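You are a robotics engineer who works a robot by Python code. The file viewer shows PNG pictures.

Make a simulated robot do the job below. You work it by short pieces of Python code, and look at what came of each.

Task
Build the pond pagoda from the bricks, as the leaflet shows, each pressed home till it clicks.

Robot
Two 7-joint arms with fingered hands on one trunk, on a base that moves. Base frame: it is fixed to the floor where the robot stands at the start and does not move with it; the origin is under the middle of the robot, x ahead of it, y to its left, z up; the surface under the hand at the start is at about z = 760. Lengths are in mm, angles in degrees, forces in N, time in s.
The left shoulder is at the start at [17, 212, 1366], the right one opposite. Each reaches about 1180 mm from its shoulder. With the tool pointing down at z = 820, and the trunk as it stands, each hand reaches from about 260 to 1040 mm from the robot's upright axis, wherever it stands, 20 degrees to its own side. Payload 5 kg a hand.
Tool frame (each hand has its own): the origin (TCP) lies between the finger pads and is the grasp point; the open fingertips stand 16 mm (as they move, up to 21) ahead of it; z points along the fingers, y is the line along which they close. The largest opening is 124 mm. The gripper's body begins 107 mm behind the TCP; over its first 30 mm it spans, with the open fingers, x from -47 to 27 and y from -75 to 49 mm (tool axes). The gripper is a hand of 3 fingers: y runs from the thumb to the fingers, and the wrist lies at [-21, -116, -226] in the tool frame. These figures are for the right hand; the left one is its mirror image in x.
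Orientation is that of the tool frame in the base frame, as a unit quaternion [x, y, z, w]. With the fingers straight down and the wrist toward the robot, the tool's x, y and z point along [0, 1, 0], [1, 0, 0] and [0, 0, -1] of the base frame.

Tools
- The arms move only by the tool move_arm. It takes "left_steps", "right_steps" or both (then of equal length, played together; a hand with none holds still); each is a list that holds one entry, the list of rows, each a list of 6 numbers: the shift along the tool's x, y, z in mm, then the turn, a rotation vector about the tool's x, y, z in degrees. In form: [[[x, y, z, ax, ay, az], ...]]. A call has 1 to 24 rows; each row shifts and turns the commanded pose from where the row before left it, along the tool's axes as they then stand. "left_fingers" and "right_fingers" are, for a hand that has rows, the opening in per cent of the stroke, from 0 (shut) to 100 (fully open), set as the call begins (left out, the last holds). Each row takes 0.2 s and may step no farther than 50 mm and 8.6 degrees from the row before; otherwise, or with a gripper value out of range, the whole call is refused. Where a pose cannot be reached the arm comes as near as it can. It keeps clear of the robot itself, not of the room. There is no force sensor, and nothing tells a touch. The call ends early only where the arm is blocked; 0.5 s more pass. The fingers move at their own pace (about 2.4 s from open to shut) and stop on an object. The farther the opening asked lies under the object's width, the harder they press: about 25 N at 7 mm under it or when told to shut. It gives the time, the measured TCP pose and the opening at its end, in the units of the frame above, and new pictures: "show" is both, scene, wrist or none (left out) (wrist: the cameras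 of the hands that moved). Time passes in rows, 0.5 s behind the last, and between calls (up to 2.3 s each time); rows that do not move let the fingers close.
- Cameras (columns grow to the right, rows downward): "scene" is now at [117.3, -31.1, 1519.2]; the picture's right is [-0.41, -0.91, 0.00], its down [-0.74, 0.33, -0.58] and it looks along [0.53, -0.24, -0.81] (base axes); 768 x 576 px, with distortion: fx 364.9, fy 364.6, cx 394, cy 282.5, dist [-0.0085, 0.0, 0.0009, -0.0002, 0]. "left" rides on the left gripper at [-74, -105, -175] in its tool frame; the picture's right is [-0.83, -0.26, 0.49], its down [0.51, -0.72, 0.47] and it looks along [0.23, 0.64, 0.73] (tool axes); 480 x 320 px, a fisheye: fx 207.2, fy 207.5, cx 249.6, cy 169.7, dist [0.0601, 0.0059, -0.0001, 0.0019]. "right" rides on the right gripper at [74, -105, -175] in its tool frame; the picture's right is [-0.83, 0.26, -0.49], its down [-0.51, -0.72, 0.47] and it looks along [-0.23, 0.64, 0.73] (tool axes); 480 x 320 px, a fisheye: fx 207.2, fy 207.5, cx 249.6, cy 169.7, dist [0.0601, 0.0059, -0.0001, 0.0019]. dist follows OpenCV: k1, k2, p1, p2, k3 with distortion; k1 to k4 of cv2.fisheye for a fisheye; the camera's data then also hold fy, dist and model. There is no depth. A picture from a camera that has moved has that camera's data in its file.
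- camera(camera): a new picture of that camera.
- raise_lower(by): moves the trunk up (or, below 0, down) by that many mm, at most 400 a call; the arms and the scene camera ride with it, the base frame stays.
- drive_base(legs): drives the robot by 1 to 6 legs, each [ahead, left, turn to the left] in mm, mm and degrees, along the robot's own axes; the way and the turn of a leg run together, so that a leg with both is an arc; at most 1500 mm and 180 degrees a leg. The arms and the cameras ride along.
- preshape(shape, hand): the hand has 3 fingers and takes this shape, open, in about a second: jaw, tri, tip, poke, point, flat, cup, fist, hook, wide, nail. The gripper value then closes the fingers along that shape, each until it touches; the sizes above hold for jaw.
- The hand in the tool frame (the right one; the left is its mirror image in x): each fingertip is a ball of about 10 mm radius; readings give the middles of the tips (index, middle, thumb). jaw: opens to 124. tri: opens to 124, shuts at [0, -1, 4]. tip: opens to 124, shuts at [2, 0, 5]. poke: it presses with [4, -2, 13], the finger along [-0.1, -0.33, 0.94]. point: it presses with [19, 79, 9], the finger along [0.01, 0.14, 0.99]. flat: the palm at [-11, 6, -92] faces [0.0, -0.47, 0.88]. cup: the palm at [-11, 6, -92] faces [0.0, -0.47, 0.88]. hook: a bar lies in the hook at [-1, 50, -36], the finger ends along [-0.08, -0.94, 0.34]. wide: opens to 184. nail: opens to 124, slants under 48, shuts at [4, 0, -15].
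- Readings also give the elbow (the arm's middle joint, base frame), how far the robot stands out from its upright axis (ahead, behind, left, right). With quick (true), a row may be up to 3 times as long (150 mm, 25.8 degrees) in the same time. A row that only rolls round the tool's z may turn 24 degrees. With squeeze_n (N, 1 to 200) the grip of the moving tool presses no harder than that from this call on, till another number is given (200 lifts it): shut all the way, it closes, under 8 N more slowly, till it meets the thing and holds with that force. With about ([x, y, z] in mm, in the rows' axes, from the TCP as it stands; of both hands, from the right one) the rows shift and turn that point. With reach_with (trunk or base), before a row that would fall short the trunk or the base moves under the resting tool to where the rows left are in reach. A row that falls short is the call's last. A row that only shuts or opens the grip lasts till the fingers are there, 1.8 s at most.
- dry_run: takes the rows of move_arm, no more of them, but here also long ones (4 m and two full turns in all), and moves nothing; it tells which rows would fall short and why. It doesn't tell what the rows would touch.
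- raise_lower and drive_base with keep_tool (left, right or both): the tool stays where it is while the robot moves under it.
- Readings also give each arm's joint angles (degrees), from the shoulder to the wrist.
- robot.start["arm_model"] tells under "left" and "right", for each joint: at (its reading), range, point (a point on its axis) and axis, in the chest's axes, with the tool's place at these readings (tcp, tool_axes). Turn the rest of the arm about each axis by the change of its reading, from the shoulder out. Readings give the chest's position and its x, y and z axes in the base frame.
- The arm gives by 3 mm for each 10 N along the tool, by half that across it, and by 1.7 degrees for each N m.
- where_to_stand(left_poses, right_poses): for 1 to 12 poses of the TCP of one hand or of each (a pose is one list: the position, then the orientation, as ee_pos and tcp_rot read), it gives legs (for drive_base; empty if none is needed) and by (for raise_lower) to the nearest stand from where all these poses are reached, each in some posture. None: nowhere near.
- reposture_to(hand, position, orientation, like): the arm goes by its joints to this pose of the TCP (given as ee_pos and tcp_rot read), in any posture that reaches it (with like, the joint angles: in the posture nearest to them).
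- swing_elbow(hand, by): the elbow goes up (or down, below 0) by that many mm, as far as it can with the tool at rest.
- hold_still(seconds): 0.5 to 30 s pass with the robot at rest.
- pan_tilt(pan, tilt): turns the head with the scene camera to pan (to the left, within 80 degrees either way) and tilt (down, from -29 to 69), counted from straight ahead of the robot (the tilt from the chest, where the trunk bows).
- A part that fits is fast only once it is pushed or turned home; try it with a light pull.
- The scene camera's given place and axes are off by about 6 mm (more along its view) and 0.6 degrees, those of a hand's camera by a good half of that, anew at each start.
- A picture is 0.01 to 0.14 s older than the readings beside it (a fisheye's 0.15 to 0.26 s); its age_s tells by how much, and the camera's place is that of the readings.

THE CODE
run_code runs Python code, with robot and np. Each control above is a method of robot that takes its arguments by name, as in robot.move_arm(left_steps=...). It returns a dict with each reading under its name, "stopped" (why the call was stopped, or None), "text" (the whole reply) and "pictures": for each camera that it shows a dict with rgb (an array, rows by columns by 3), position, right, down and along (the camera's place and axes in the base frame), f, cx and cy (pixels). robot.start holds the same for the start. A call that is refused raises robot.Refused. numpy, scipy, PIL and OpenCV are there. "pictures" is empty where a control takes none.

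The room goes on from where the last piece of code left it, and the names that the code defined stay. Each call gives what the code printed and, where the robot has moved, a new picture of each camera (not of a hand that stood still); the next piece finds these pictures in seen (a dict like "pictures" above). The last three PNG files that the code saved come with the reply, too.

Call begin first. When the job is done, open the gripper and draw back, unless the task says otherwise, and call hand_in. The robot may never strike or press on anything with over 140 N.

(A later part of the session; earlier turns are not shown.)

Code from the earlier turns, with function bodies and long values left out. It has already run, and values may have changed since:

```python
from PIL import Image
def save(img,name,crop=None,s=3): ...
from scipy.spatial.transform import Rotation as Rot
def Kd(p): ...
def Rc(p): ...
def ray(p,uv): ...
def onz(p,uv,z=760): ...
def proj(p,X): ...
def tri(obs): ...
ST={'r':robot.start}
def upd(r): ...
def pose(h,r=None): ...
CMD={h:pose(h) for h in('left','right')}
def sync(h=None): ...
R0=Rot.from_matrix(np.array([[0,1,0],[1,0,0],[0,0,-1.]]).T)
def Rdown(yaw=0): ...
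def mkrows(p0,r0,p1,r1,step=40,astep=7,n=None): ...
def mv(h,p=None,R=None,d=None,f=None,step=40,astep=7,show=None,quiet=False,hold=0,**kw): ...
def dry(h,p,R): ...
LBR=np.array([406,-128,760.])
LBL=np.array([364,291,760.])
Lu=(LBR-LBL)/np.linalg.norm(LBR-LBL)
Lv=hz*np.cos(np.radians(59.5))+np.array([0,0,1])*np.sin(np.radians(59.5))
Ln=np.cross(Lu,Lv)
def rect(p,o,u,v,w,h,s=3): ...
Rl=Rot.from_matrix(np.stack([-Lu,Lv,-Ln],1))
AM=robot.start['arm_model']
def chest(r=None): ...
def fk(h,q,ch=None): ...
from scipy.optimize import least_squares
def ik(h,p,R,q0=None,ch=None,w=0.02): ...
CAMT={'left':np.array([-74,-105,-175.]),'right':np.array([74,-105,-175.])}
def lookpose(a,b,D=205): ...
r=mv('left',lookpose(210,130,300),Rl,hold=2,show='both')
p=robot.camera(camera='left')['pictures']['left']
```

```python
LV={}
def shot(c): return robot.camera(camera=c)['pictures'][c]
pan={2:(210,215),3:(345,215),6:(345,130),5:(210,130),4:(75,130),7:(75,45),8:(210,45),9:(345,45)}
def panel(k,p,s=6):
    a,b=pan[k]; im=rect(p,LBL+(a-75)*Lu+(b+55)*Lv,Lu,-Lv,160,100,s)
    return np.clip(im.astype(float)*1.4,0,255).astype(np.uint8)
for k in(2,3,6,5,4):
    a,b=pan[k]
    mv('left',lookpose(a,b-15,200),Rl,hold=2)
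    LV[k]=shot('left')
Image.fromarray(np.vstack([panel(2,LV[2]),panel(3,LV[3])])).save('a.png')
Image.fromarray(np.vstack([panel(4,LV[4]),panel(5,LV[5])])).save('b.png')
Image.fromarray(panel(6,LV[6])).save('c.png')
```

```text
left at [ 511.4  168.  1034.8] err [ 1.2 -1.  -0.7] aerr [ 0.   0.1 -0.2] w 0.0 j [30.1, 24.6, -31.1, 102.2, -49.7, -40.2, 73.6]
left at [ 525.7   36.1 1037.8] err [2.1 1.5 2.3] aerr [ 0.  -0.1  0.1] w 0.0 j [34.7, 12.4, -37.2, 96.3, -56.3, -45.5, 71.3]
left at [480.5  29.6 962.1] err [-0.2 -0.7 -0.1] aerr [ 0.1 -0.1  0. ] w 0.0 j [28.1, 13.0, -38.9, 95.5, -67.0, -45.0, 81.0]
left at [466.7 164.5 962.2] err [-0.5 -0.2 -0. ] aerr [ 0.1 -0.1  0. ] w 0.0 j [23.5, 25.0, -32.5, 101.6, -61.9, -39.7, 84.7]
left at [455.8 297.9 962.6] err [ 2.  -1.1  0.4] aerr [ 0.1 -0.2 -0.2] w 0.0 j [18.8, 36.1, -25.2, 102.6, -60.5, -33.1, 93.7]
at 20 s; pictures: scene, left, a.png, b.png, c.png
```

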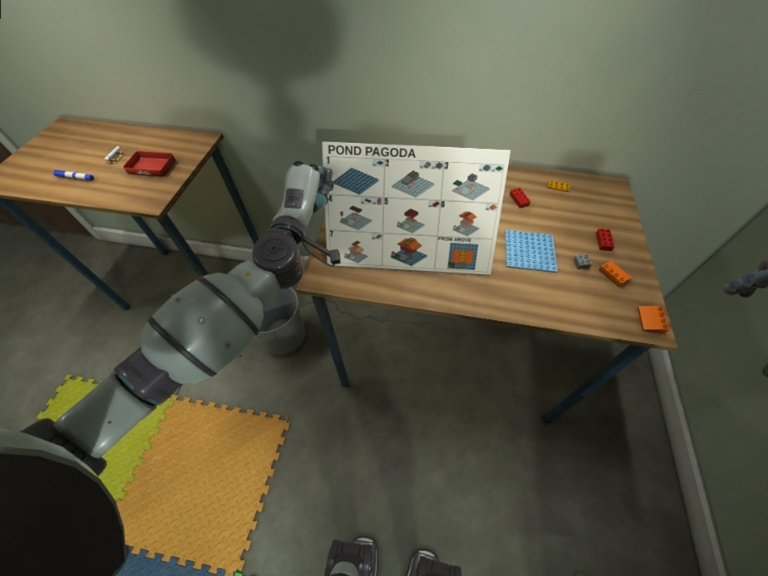

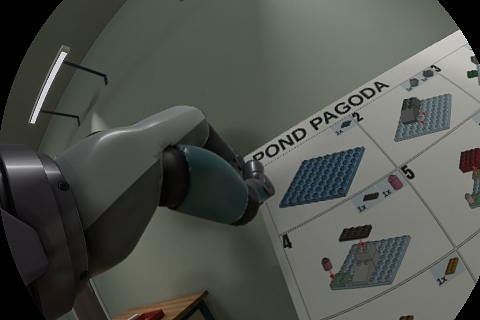

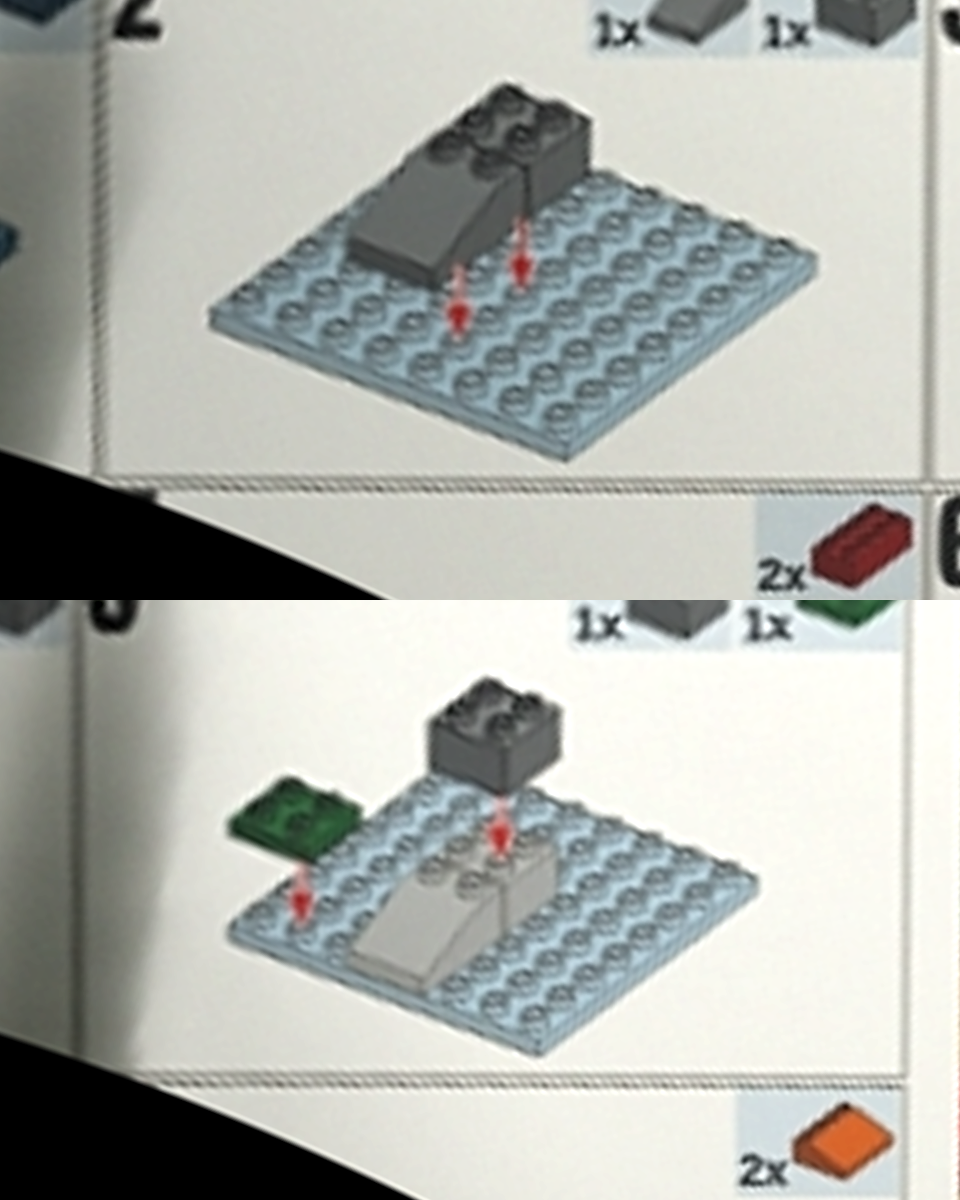

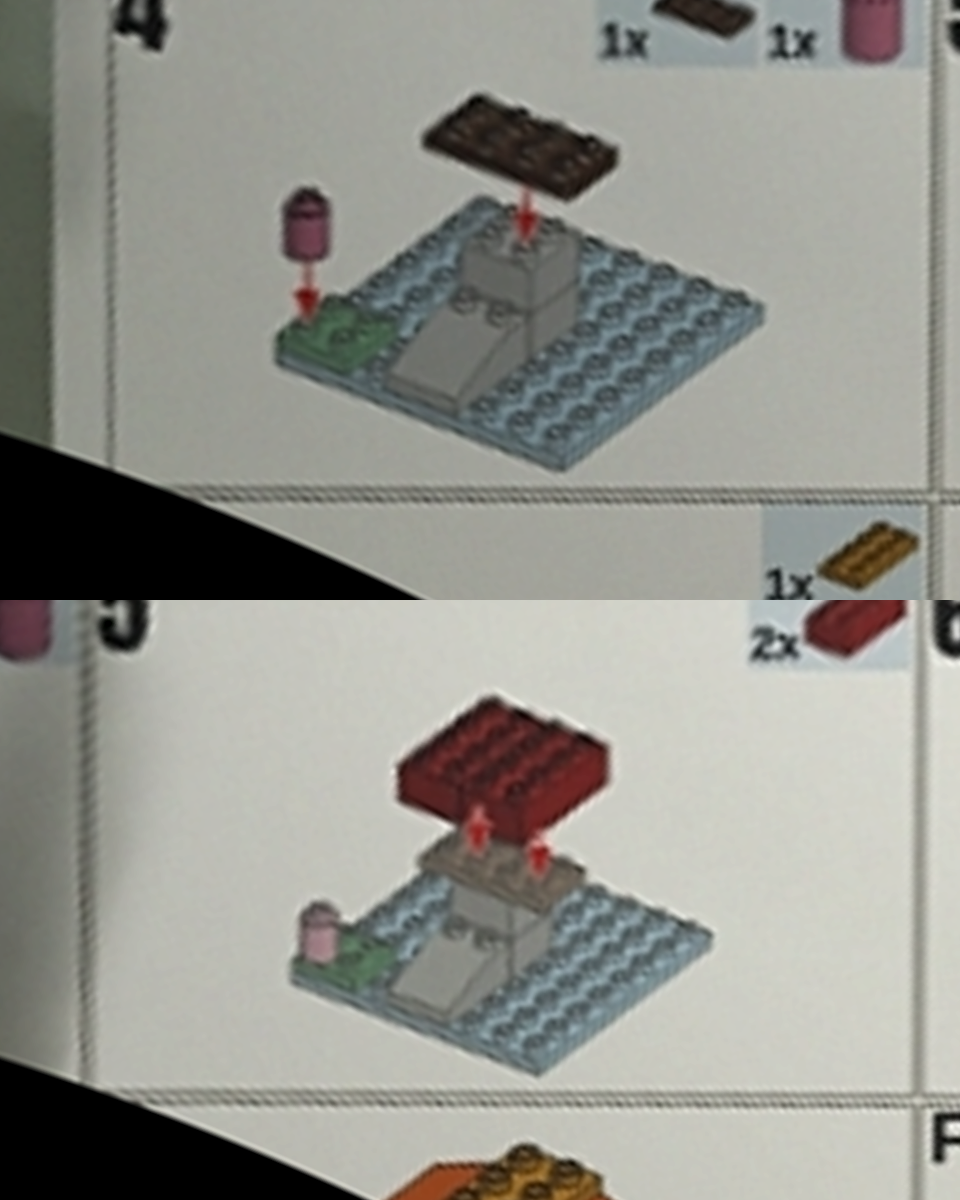

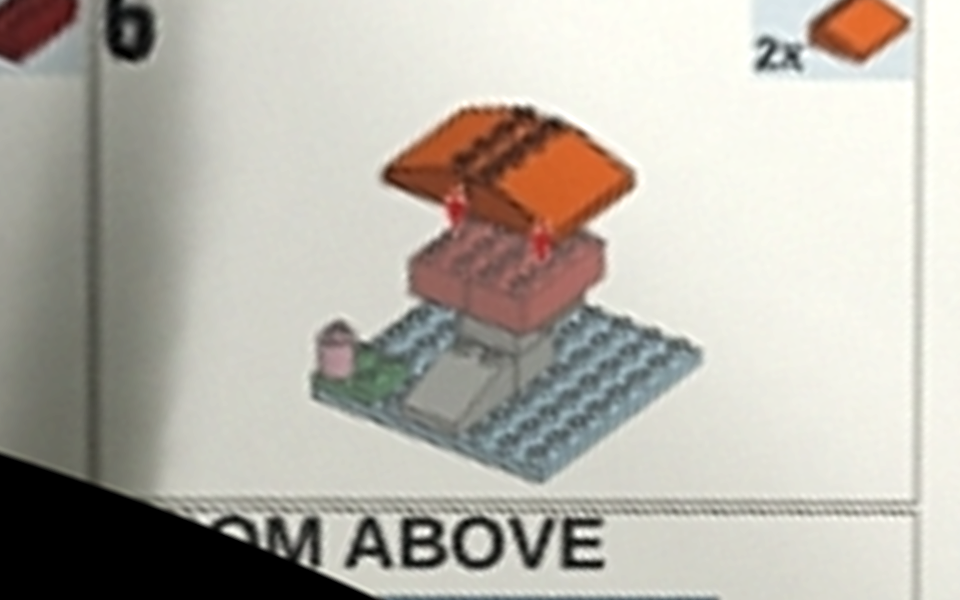

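```python
for k in(7,8,9):
    a,b=pan[k]
    mv('left',lookpose(a,b-10,200),Rl,hold=2)
    LV[k]=shot('left')
Image.fromarray(panel(7,LV[7],7)).save('a.png')
Image.fromarray(panel(8,LV[8],7)).save('b.png')
Image.fromarray(panel(9,LV[9],7)).save('c.png')
```

```text
left at [415.  295.6 895. ] err [1.6 0.7 1.7] aerr [ 0.1 -0.2 -0.2] w 0.0 j [12.6, 33.9, -24.8, 100.0, -75.5, -32.9, 105.9]
left at [430.3 160.6 892.3] err [ 3.5 -0.  -1. ] aerr [ 0.1 -0.   0.1] w 0.0 j [17.1, 22.6, -31.3, 98.6, -74.9, -37.9, 94.7]
left at [441.3  25.  892.5] err [ 1.  -1.3 -0.8] aerr [ 0.1 -0.   0.1] w 0.0 j [22.1, 11.7, -38.7, 92.4, -78.6, -43.8, 90.6]
at 24 s; pictures: scene, left, a.png, b.png, c.png
```

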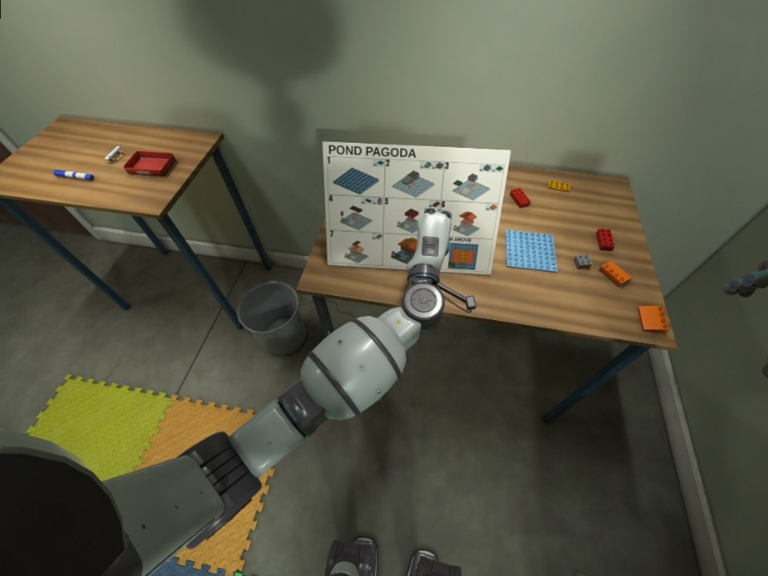

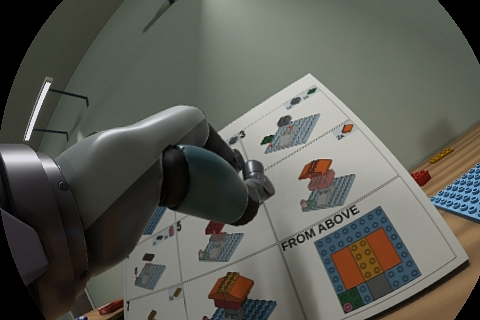

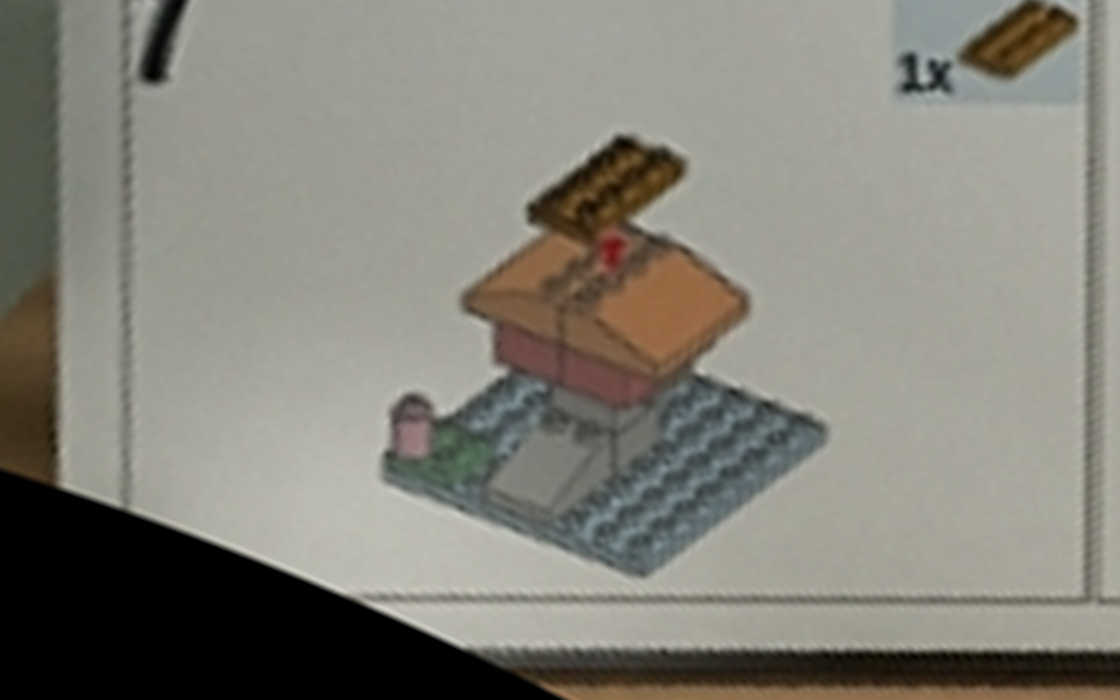

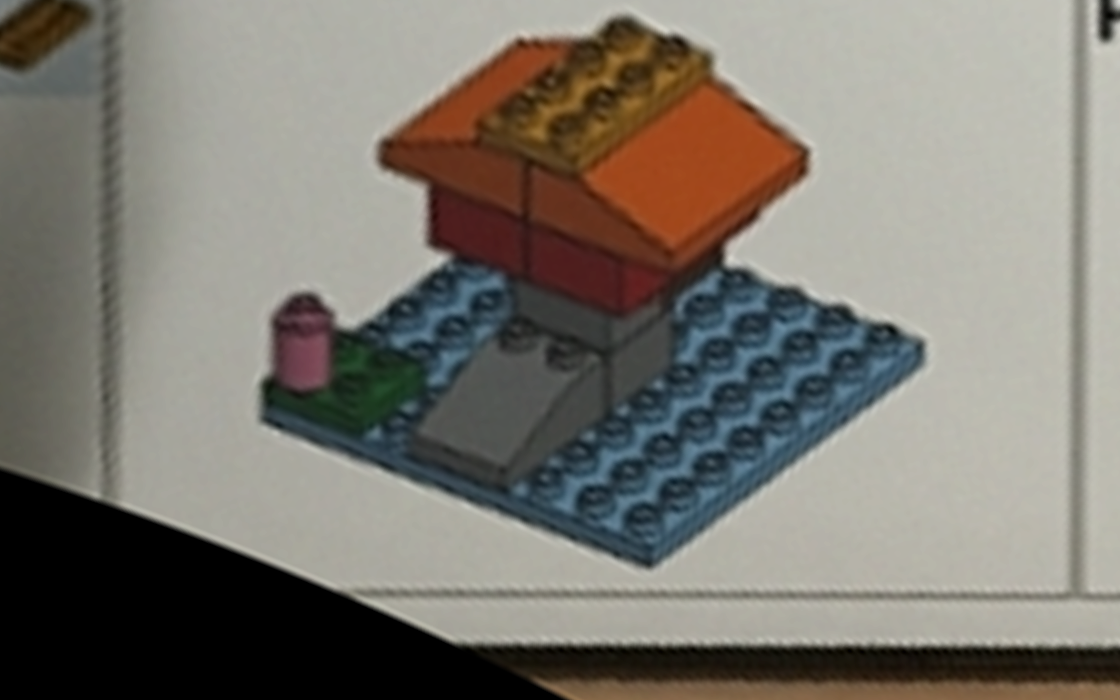

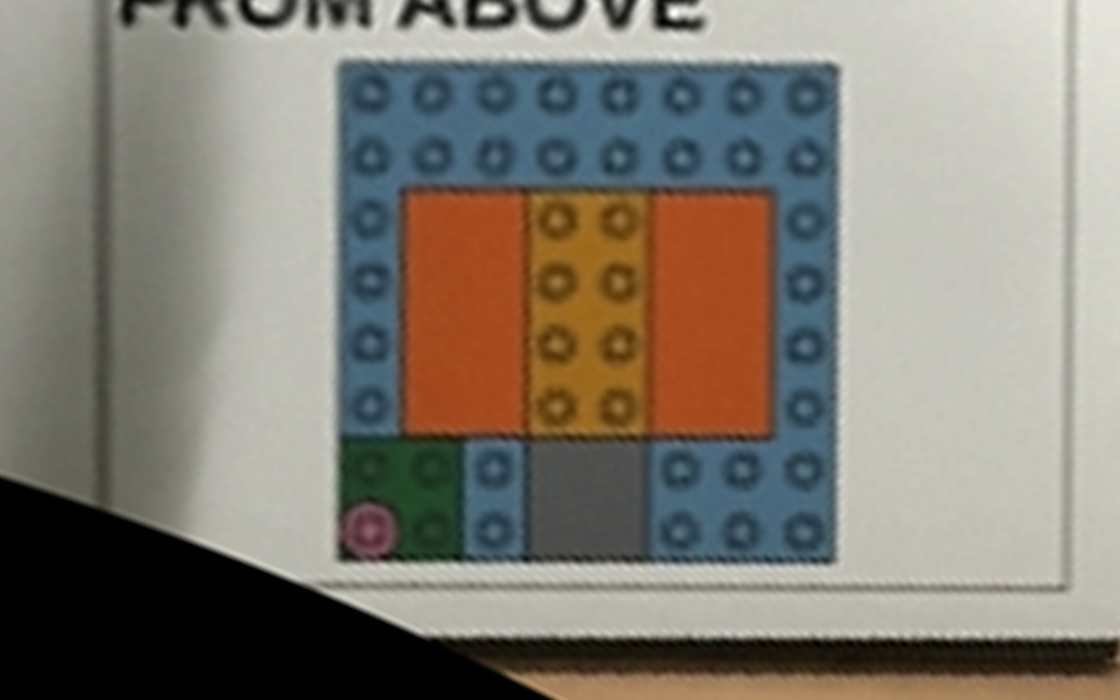

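```python
import time
mv('left',lookpose(345,60,300),Rl)
dry('left',[120,380,1000],Rdown(-20)*Rot.from_euler('x',-25,degrees=True))
print((Rdown(-20)*Rot.from_euler('x',-25,degrees=True)).as_matrix()*100)
```

```text
left at [369.   21.2 964.6] err [ 1.8  2.2 -1. ] aerr [ 0.1 -0.   0.1] w 0.0 j [16.3, 13.9, -39.0, 109.1, -70.5, -47.9, 76.2]
every row is in reach
left fingertips at the last pose, as now bent (base frame): [[86.0, 384.0, 1060.0], [91.0, 405.0, 1059.0], [120.0, 351.0, 1029.0]]
[[ 34.2  85.2  39.7]
 [ 94.  -31.  -14.5]
 [  0.   42.3 -90.6]]
at 26 s; pictures: scene, left
```

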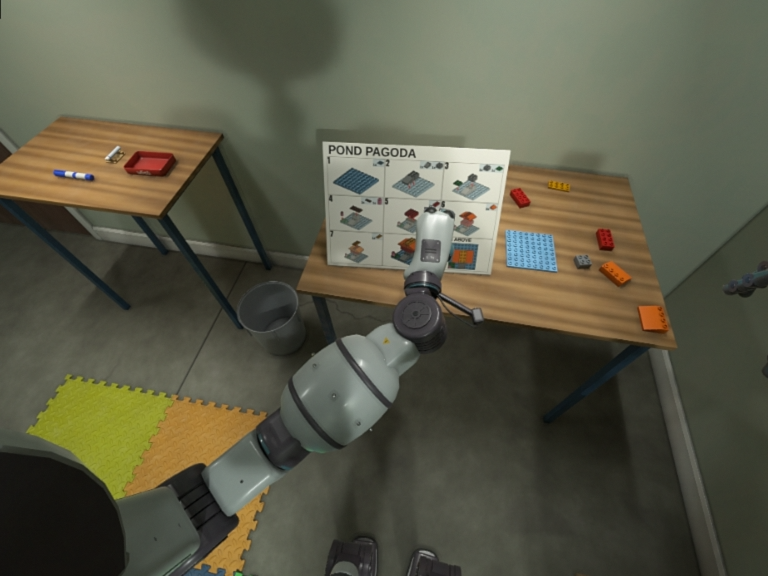

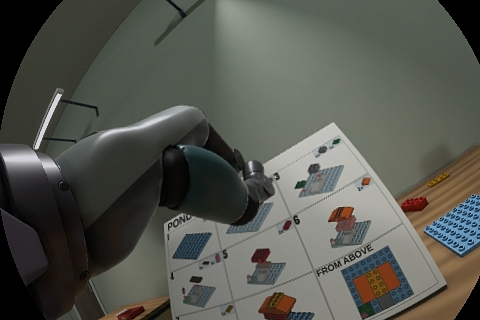

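```python
Rpark=Rdown(0)*Rot.from_euler('x',-25,degrees=True)
mv('left',[60,470,1020],Rpark)
r=upd(robot.drive_base(legs=[[0,-150,0],[300,0,0]])); sync(); print(r['text'])
r=upd(robot.pan_tilt(pan=-8,tilt=58))
```

```text
t: 28.1
left_ee_pos: [155.4, 334.8, 1004.9]
left_tcp_rot: [0.666, 0.681, 0.219, 0.21]
left_width: 0.0
left_shape: fist
left_fingertips: [[-7.6, -5.6, -68.6], [14.0, -8.0, -69.6], [-26.9, 20.0, -23.1]]
left_joint angles: [-29.8, 63.5, 3.2, 143.5, -23.7, -47.1, 79.4]
left_elbow: [-398.9, 642.5, 1181.9]
left hand out of reach, approached as far as the arm can: row 10 (row 10: joint 4 at its end (1 is at the shoulder); short by 8.0 mm and 1.0 degrees)
right_ee_pos: [178.6, -486.9, 1022.1]
right_tcp_rot: [0.706, 0.708, 0.0, -0.001]
right_width: 123.7
right_shape: jaw
right_fingertips: [[8.5, 71.0, 5.0], [-16.4, 71.7, 5.1], [-0.4, -71.7, 2.5]]
right_joint angles: [2.7, 37.5, 27.6, 126.9, 45.3, -90.5, 4.1]
right_elbow: [-302.0, -518.3, 996.8]
left joints allow a turn about the tool's z of: [50.0, 0.0]
trunk travel left (down, up): [-549.0, 15.0]
robot x, y, heading: [-305.6, -0.6, 0.5]
stands out: [578.0, 260.0, 737.0, 605.0]
chest position: [-310.5, -0.5, 1371.4]
chest axes: [[0.9851, 0.0034, -0.1721], [-0.0034, 1.0, 0.0], [0.1721, 0.0006, 0.9851]]
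head pan, tilt: [10.0, 55.1]
left at [ 155.4  334.8 1004.9] err [  95.4 -135.2  -15.1] aerr [  0.4 -10.3   1.3] w 0.0 j [-29.8, 63.5, 3.2, 143.5, -23.7, -47.1, 79.4]
t: 32.3
left_ee_pos: [449.8, 188.0, 1004.4]
left_tcp_rot: [0.665, 0.681, 0.221, 0.211]
left_width: 0.0
left_shape: fist
left_fingertips: [[-7.6, -5.6, -68.6], [14.0, -8.0, -69.6], [-26.9, 20.0, -23.1]]
left_joint angles: [-29.7, 63.4, 3.0, 143.5, -23.9, -47.3, 79.3]
left_elbow: [-104.4, 496.0, 1182.2]
right_ee_pos: [474.9, -633.2, 1021.6]
right_tcp_rot: [0.706, 0.708, 0.0, -0.001]
right_width: 123.7
right_shape: jaw
right_fingertips: [[8.5, 71.0, 5.0], [-16.4, 71.7, 5.1], [-0.4, -71.7, 2.5]]
right_joint angles: [2.7, 37.5, 27.6, 126.9, 45.3, -90.6, 4.1]
right_elbow: [-6.2, -661.9, 997.3]
trunk travel left (down, up): [-551.0, 13.0]
robot x, y, heading: [-8.5, -145.1, 0.1]
stands out: [578.0, 260.0, 736.0, 605.0]
chest position: [-14.6, -146.3, 1371.3]
chest axes: [[0.9851, 0.0035, -0.1718], [-0.0036, 1.0, 0.0], [0.1718, 0.0006, 0.9851]]
head pan, tilt: [10.0, 55.1]
at 33 s; pictures: scene, right, left
```

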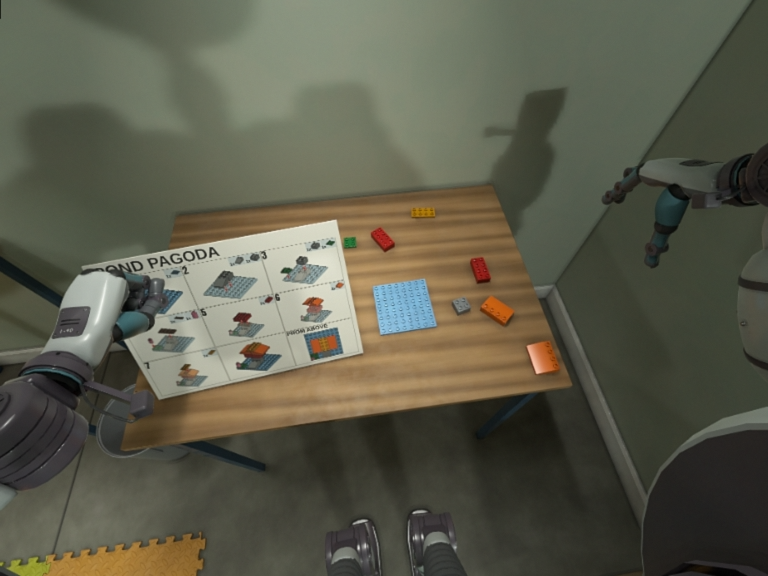

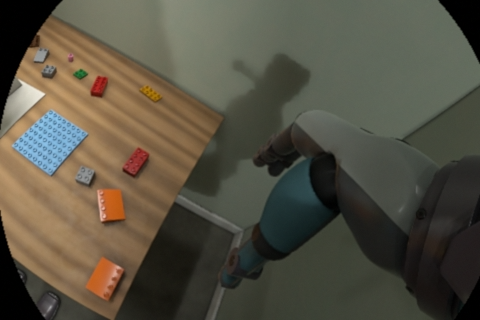

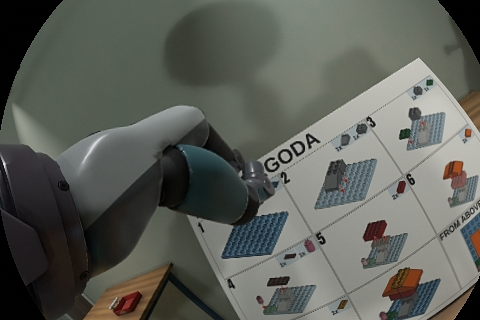

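```python
print(proj(seen['scene'],[LBL,LBR,LBR+300*Lv,LBL+300*Lv]))
class Short(Exception): pass
def mv(h,p=None,R=None,d=None,f=None,step=40,astep=7,show=None,quiet=False,hold=0,**kw):
    p0,r0=CMD[h]
    p1=np.array(p,float) if p is not None else p0.copy()
    if d is not None: p1=p1+np.array(d,float)
    r1=R if R is not None else r0
    rows=mkrows(p0,r0,p1,r1,step,astep)+[[0.]*6]*hold
    while rows:
        ch,rows=rows[:24],rows[24:]
        a={h+'_steps':[ch]}
        if f is not None: a[h+'_fingers']=f
        if show and not rows: a['show']=show
        r=upd(robot.move_arm(**a,**kw))
        if r.get('stopped') or 'out of reach' in r['text'] or 'short' in r['text']:
            print(r['text']); sync(h); raise Short()
    CMD[h]=(p1,r1)
    pm,rm=pose(h)
    e=pm-p1; ea=np.degrees((rm*r1.inv()).as_rotvec())
    if not quiet: print(h,'at',pm,'err',e,'aerr',ea,'w',r[h+'_width'],'j',r[h+'_joint angles'])
    return r
Rp=Rdown(20)*Rot.from_euler('x',-25,degrees=True)
for p in([330,420,950],[330,450,1000],[300,400,900]):
    print(ik('left',np.array(p),Rp)); dry('left',p,Rp)
```

```text
[[160.6 398. ]
 [362.8 352.2]
 [336.2 221.3]
 [ 85.1 267. ]]
(array([-62.9,  48. ,  39.4, 134.5,  -9.6, -32.4,  76.7]), np.float64(0.009389430730228803), array([[   4.5,  -16.9, 1369. ],
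       [   4.2,   66.9, 1369. ],
       [ -87.8,  173.2, 1340.5],
       [-278.3,  436.8, 1252.7],
       [-145.8,  436.1, 1191.9],
       [ 134.5,  371.6, 1105.5],
       [ 180.2,  388.2, 1079.6]]))
every row is in reach
left fingertips at the last pose, as now bent (base frame): [[300.0, 402.0, 1010.0], [291.0, 422.0, 1009.0], [347.0, 399.0, 979.0]]
(array([-66. ,  46.4,  50. , 135.3,   5.7, -30.3,  66. ]), np.float64(0.016502686629204847), array([[   4.5,  -16.9, 1369. ],
       [   4.2,   66.9, 1369. ],
       [ -92.1,  170.4, 1344.9],
       [-292.2,  431.2, 1271.1],
       [-155.2,  443.3, 1222.7],
       [ 134.5,  401.6, 1155.5],
       [ 180.2,  418.2, 1129.6]]))
every row is in reach
left fingertips at the last pose, as now bent (base frame): [[300.0, 432.0, 1060.0], [291.0, 452.0, 1060.0], [347.0, 429.0, 1030.0]]
(array([-60.6,  44.1,  31. , 132.8, -21.7, -30.4,  81.8]), np.float64(0.006748642907709727), array([[   4.5,  -16.9, 1369. ],
       [   4.2,   66.9, 1369. ],
       [ -93.3,  166.3, 1334.5],
       [-298.5,  411.9, 1229.4],
       [-171.4,  411.1, 1158. ],
       [ 104.5,  351.6, 1055.5],
       [ 150.2,  368.2, 1029.6]]))
every row is in reach
left fingertips at the last pose, as now bent (base frame): [[270.0, 382.0, 960.0], [261.0, 402.0, 960.0], [317.0, 379.0, 930.0]]
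at 33 s; pictures: scene
```

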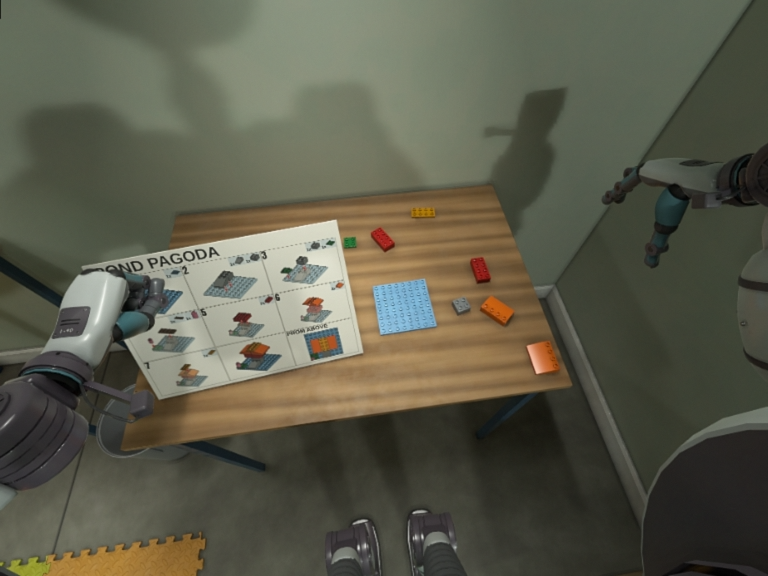

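```python
mv('left',[300,400,950],Rp)
dry('right',[500,-280,900],R0)
mv('right',[500,-290,900],R0,hold=3)
for i in range(5):
    r=upd(robot.hold_still(seconds=0.5)); print(r['right_ee_pos'],r['right_tcp_rot'],r['chest position'])
r=robot.camera(camera='right'); print(r.keys()); print(r['text']); print({k:(np.array(v).tolist() if k!='rgb' else 0) for k,v in r['pictures']['right'].items()})
```

```text
left at [297.9 404.2 949.7] err [-2.1  4.2 -0.3] aerr [-0.  0.  0.] w 0.0 j [-58.4, 36.9, 39.1, 137.5, 0.5, -30.1, 58.5]
every row is in reach
right fingertips at the last pose, as now bent (base frame): [[570.0, -271.0, 896.0], [571.0, -296.0, 895.0], [427.0, -280.0, 897.0]]
right at [ 498.1 -288.8  901. ] err [-1.9  1.2  1. ] aerr [0.1 0.1 0.2] w 123.8 j [9.8, 17.1, -17.0, 130.8, 2.8, -90.6, 23.8]
[498.2, -288.3, 901.0] [0.706, 0.708, 0.0, -0.001] [-14.3, -146.5, 1371.6]
[497.5, -288.0, 900.8] [0.706, 0.708, 0.0, -0.001] [-14.6, -145.8, 1371.8]
[497.6, -287.9, 900.8] [0.706, 0.708, 0.0, -0.001] [-14.6, -145.8, 1371.8]
[497.5, -287.9, 900.8] [0.706, 0.708, 0.0, -0.001] [-14.6, -145.8, 1371.8]
[497.5, -287.9, 900.8] [0.706, 0.708, 0.0, -0.001] [-14.6, -145.8, 1371.8]
dict_keys(['stopped', 'text', 'taken', 'pictures'])
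taken
{'position': [392.3, -214.4, 1077.7], 'right': [0.2652, -0.8297, 0.4912], 'down': [-0.7209, -0.5089, -0.4705], 'along': [0.6403, -0.2294, -0.7331], 'f': 207.2, 'cx': 249.6, 'cy': 169.7, 'fy': 207.5, 'dist': [0.0601, 0.0059, -0.0001, 0.0019], 'model': 'fisheye', 'age_s': 0.18, 'rgb': 0}
at 41 s; pictures: scene, right, left
```

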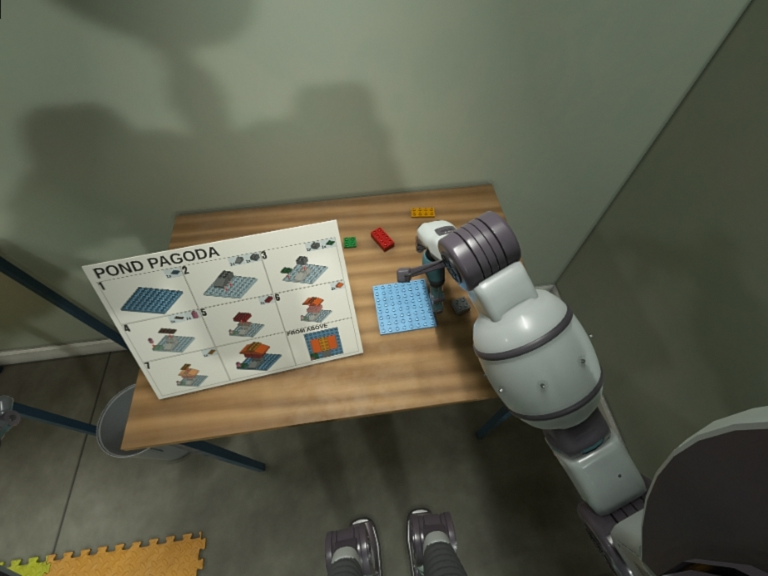

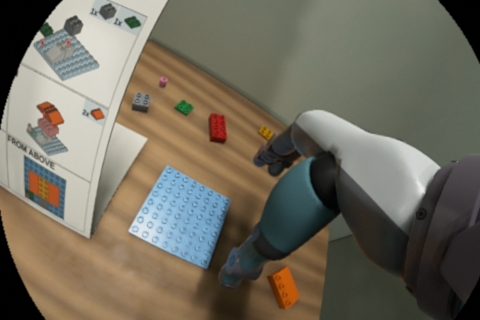

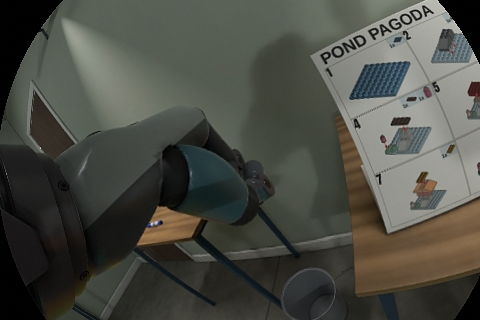

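```python
import shutil,os
print(shutil.which('gcc'),shutil.which('cc'),os.cpu_count())
def settle(t=1.0): return upd(robot.hold_still(seconds=t))
def view(c='right',n=3):
    ps=[shot(c) for _ in range(n)]; p=dict(ps[-1]); p['rgb']=np.mean([q['rgb'] for q in ps],0).round().astype(np.uint8); p['cam']=c; p['r']=ST['r']
    for k in('position','right','down','along'): p[k]=np.mean([q[k] for q in ps],0)
    return p
CAL=[view()]
def tilt(yaw,ax=0,ay=0): return Rdown(yaw)*Rot.from_euler('xy',[ax,ay],degrees=True)
poses=[([520,-300,830],tilt(0)),([560,-330,840],tilt(-30)),([560,-290,830],tilt(35)),([560,-290,840],tilt(70)),([560,-290,850],tilt(90)),([540,-310,860],tilt(40,-25,0)),([520,-330,850],tilt(0,-25,0))]
for p,R in poses:
    print(ik('right',np.array(p),R)[0], p+R.apply(CAMT['right']))
```

```text
None None 2
[  7.6  17.7 -16.7 122.3   2.4 -80.   23.8] [ 415. -226. 1005.]
[ 12.3   9.2 -15.1 117.3 -16.8 -91.   43. ] [ 506.1 -213.4 1015. ]
[ 16.   24.9 -17.4 113.4  32.7 -73.1  -8.4] [ 431.5 -289.6 1005. ]
[ 21.9  22.4 -13.4 105.2  53.9 -85.6 -46.6] [ 454.6 -363.4 1015. ]
[ 26.7  20.1 -12.9  99.9  59.9 -97.3 -64.1] [ 486. -395. 1025.]
[  3.6  37.7 -14.4 117.7  52.2 -37.9 -19.9] [ 362.9 -362.   974.2]
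[ -6.4  18.9 -12.5 126.4 -11.6 -48.3  28.9] [ 350.9 -256.   964.2]
at 41 s; pictures: none, as the robot has not moved
```

```python
for p,R in poses:
    mv('right',p,R); settle(1.5); CAL.append(view())
def mont(ims,cols):
    h,w=ims[0].shape[:2]; rows=(len(ims)+cols-1)//cols; M=np.zeros((rows*h,cols*w,3),np.uint8)
    for i,m in enumerate(ims): M[i//cols*h:i//cols*h+h,i%cols*w:i%cols*w+w]=m
    return M
Image.fromarray(mont([c['rgb'] for c in CAL],3)).save('a.png')
Image.fromarray(mont([rect(c,np.array([590,-154,766.4]),np.array([0,-1.,0]),np.array([-1.,0,0]),160,160,2.4) for c in CAL],3)).save('b.png')
save(CAL[1]['rgb'],'c.png',(120,80,320,260),5)
```

```text
right at [ 520.2 -300.   831.5] err [0.2 0.  1.5] aerr [0.2 0.2 0.2] w 123.8 j [7.7, 17.5, -16.7, 122.3, 2.6, -80.3, 23.4]
right at [ 560.5 -330.4  839.2] err [ 0.5 -0.4 -0.8] aerr [-0.2  0.1  0. ] w 123.8 j [13.7, 13.0, -18.2, 117.4, -14.5, -92.3, 47.1]
right at [ 559.  -290.3  828.9] err [-1.  -0.3 -1.1] aerr [ 0.  -0.2  0.3] w 123.8 j [19.7, 33.3, -25.8, 113.4, 35.5, -67.5, -0.2]
right at [ 559.3 -289.2  838.4] err [-0.7  0.8 -1.6] aerr [-0.1 -0.1 -0.1] w 123.8 j [29.9, 38.8, -32.7, 105.4, 64.8, -69.1, -36.5]
right at [ 558.7 -290.2  849. ] err [-1.3 -0.2 -1. ] aerr [ 0.1 -0.   0.1] w 123.8 j [36.2, 38.3, -36.2, 99.9, 76.5, -77.3, -56.5]
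right at [ 540.1 -310.4  860.5] err [ 0.1 -0.4  0.5] aerr [-0.3 -0.  -0.1] w 123.8 j [3.1, 35.9, -12.9, 117.8, 52.3, -39.5, -21.6]
right at [ 519.5 -329.4  849.5] err [-0.5  0.6 -0.5] aerr [-0.  -0.1  0.1] w 123.8 j [-8.4, 4.5, -3.3, 126.4, -3.7, -46.0, 7.7]
at 62 s; pictures: scene, right, a.png, b.png, c.png
```

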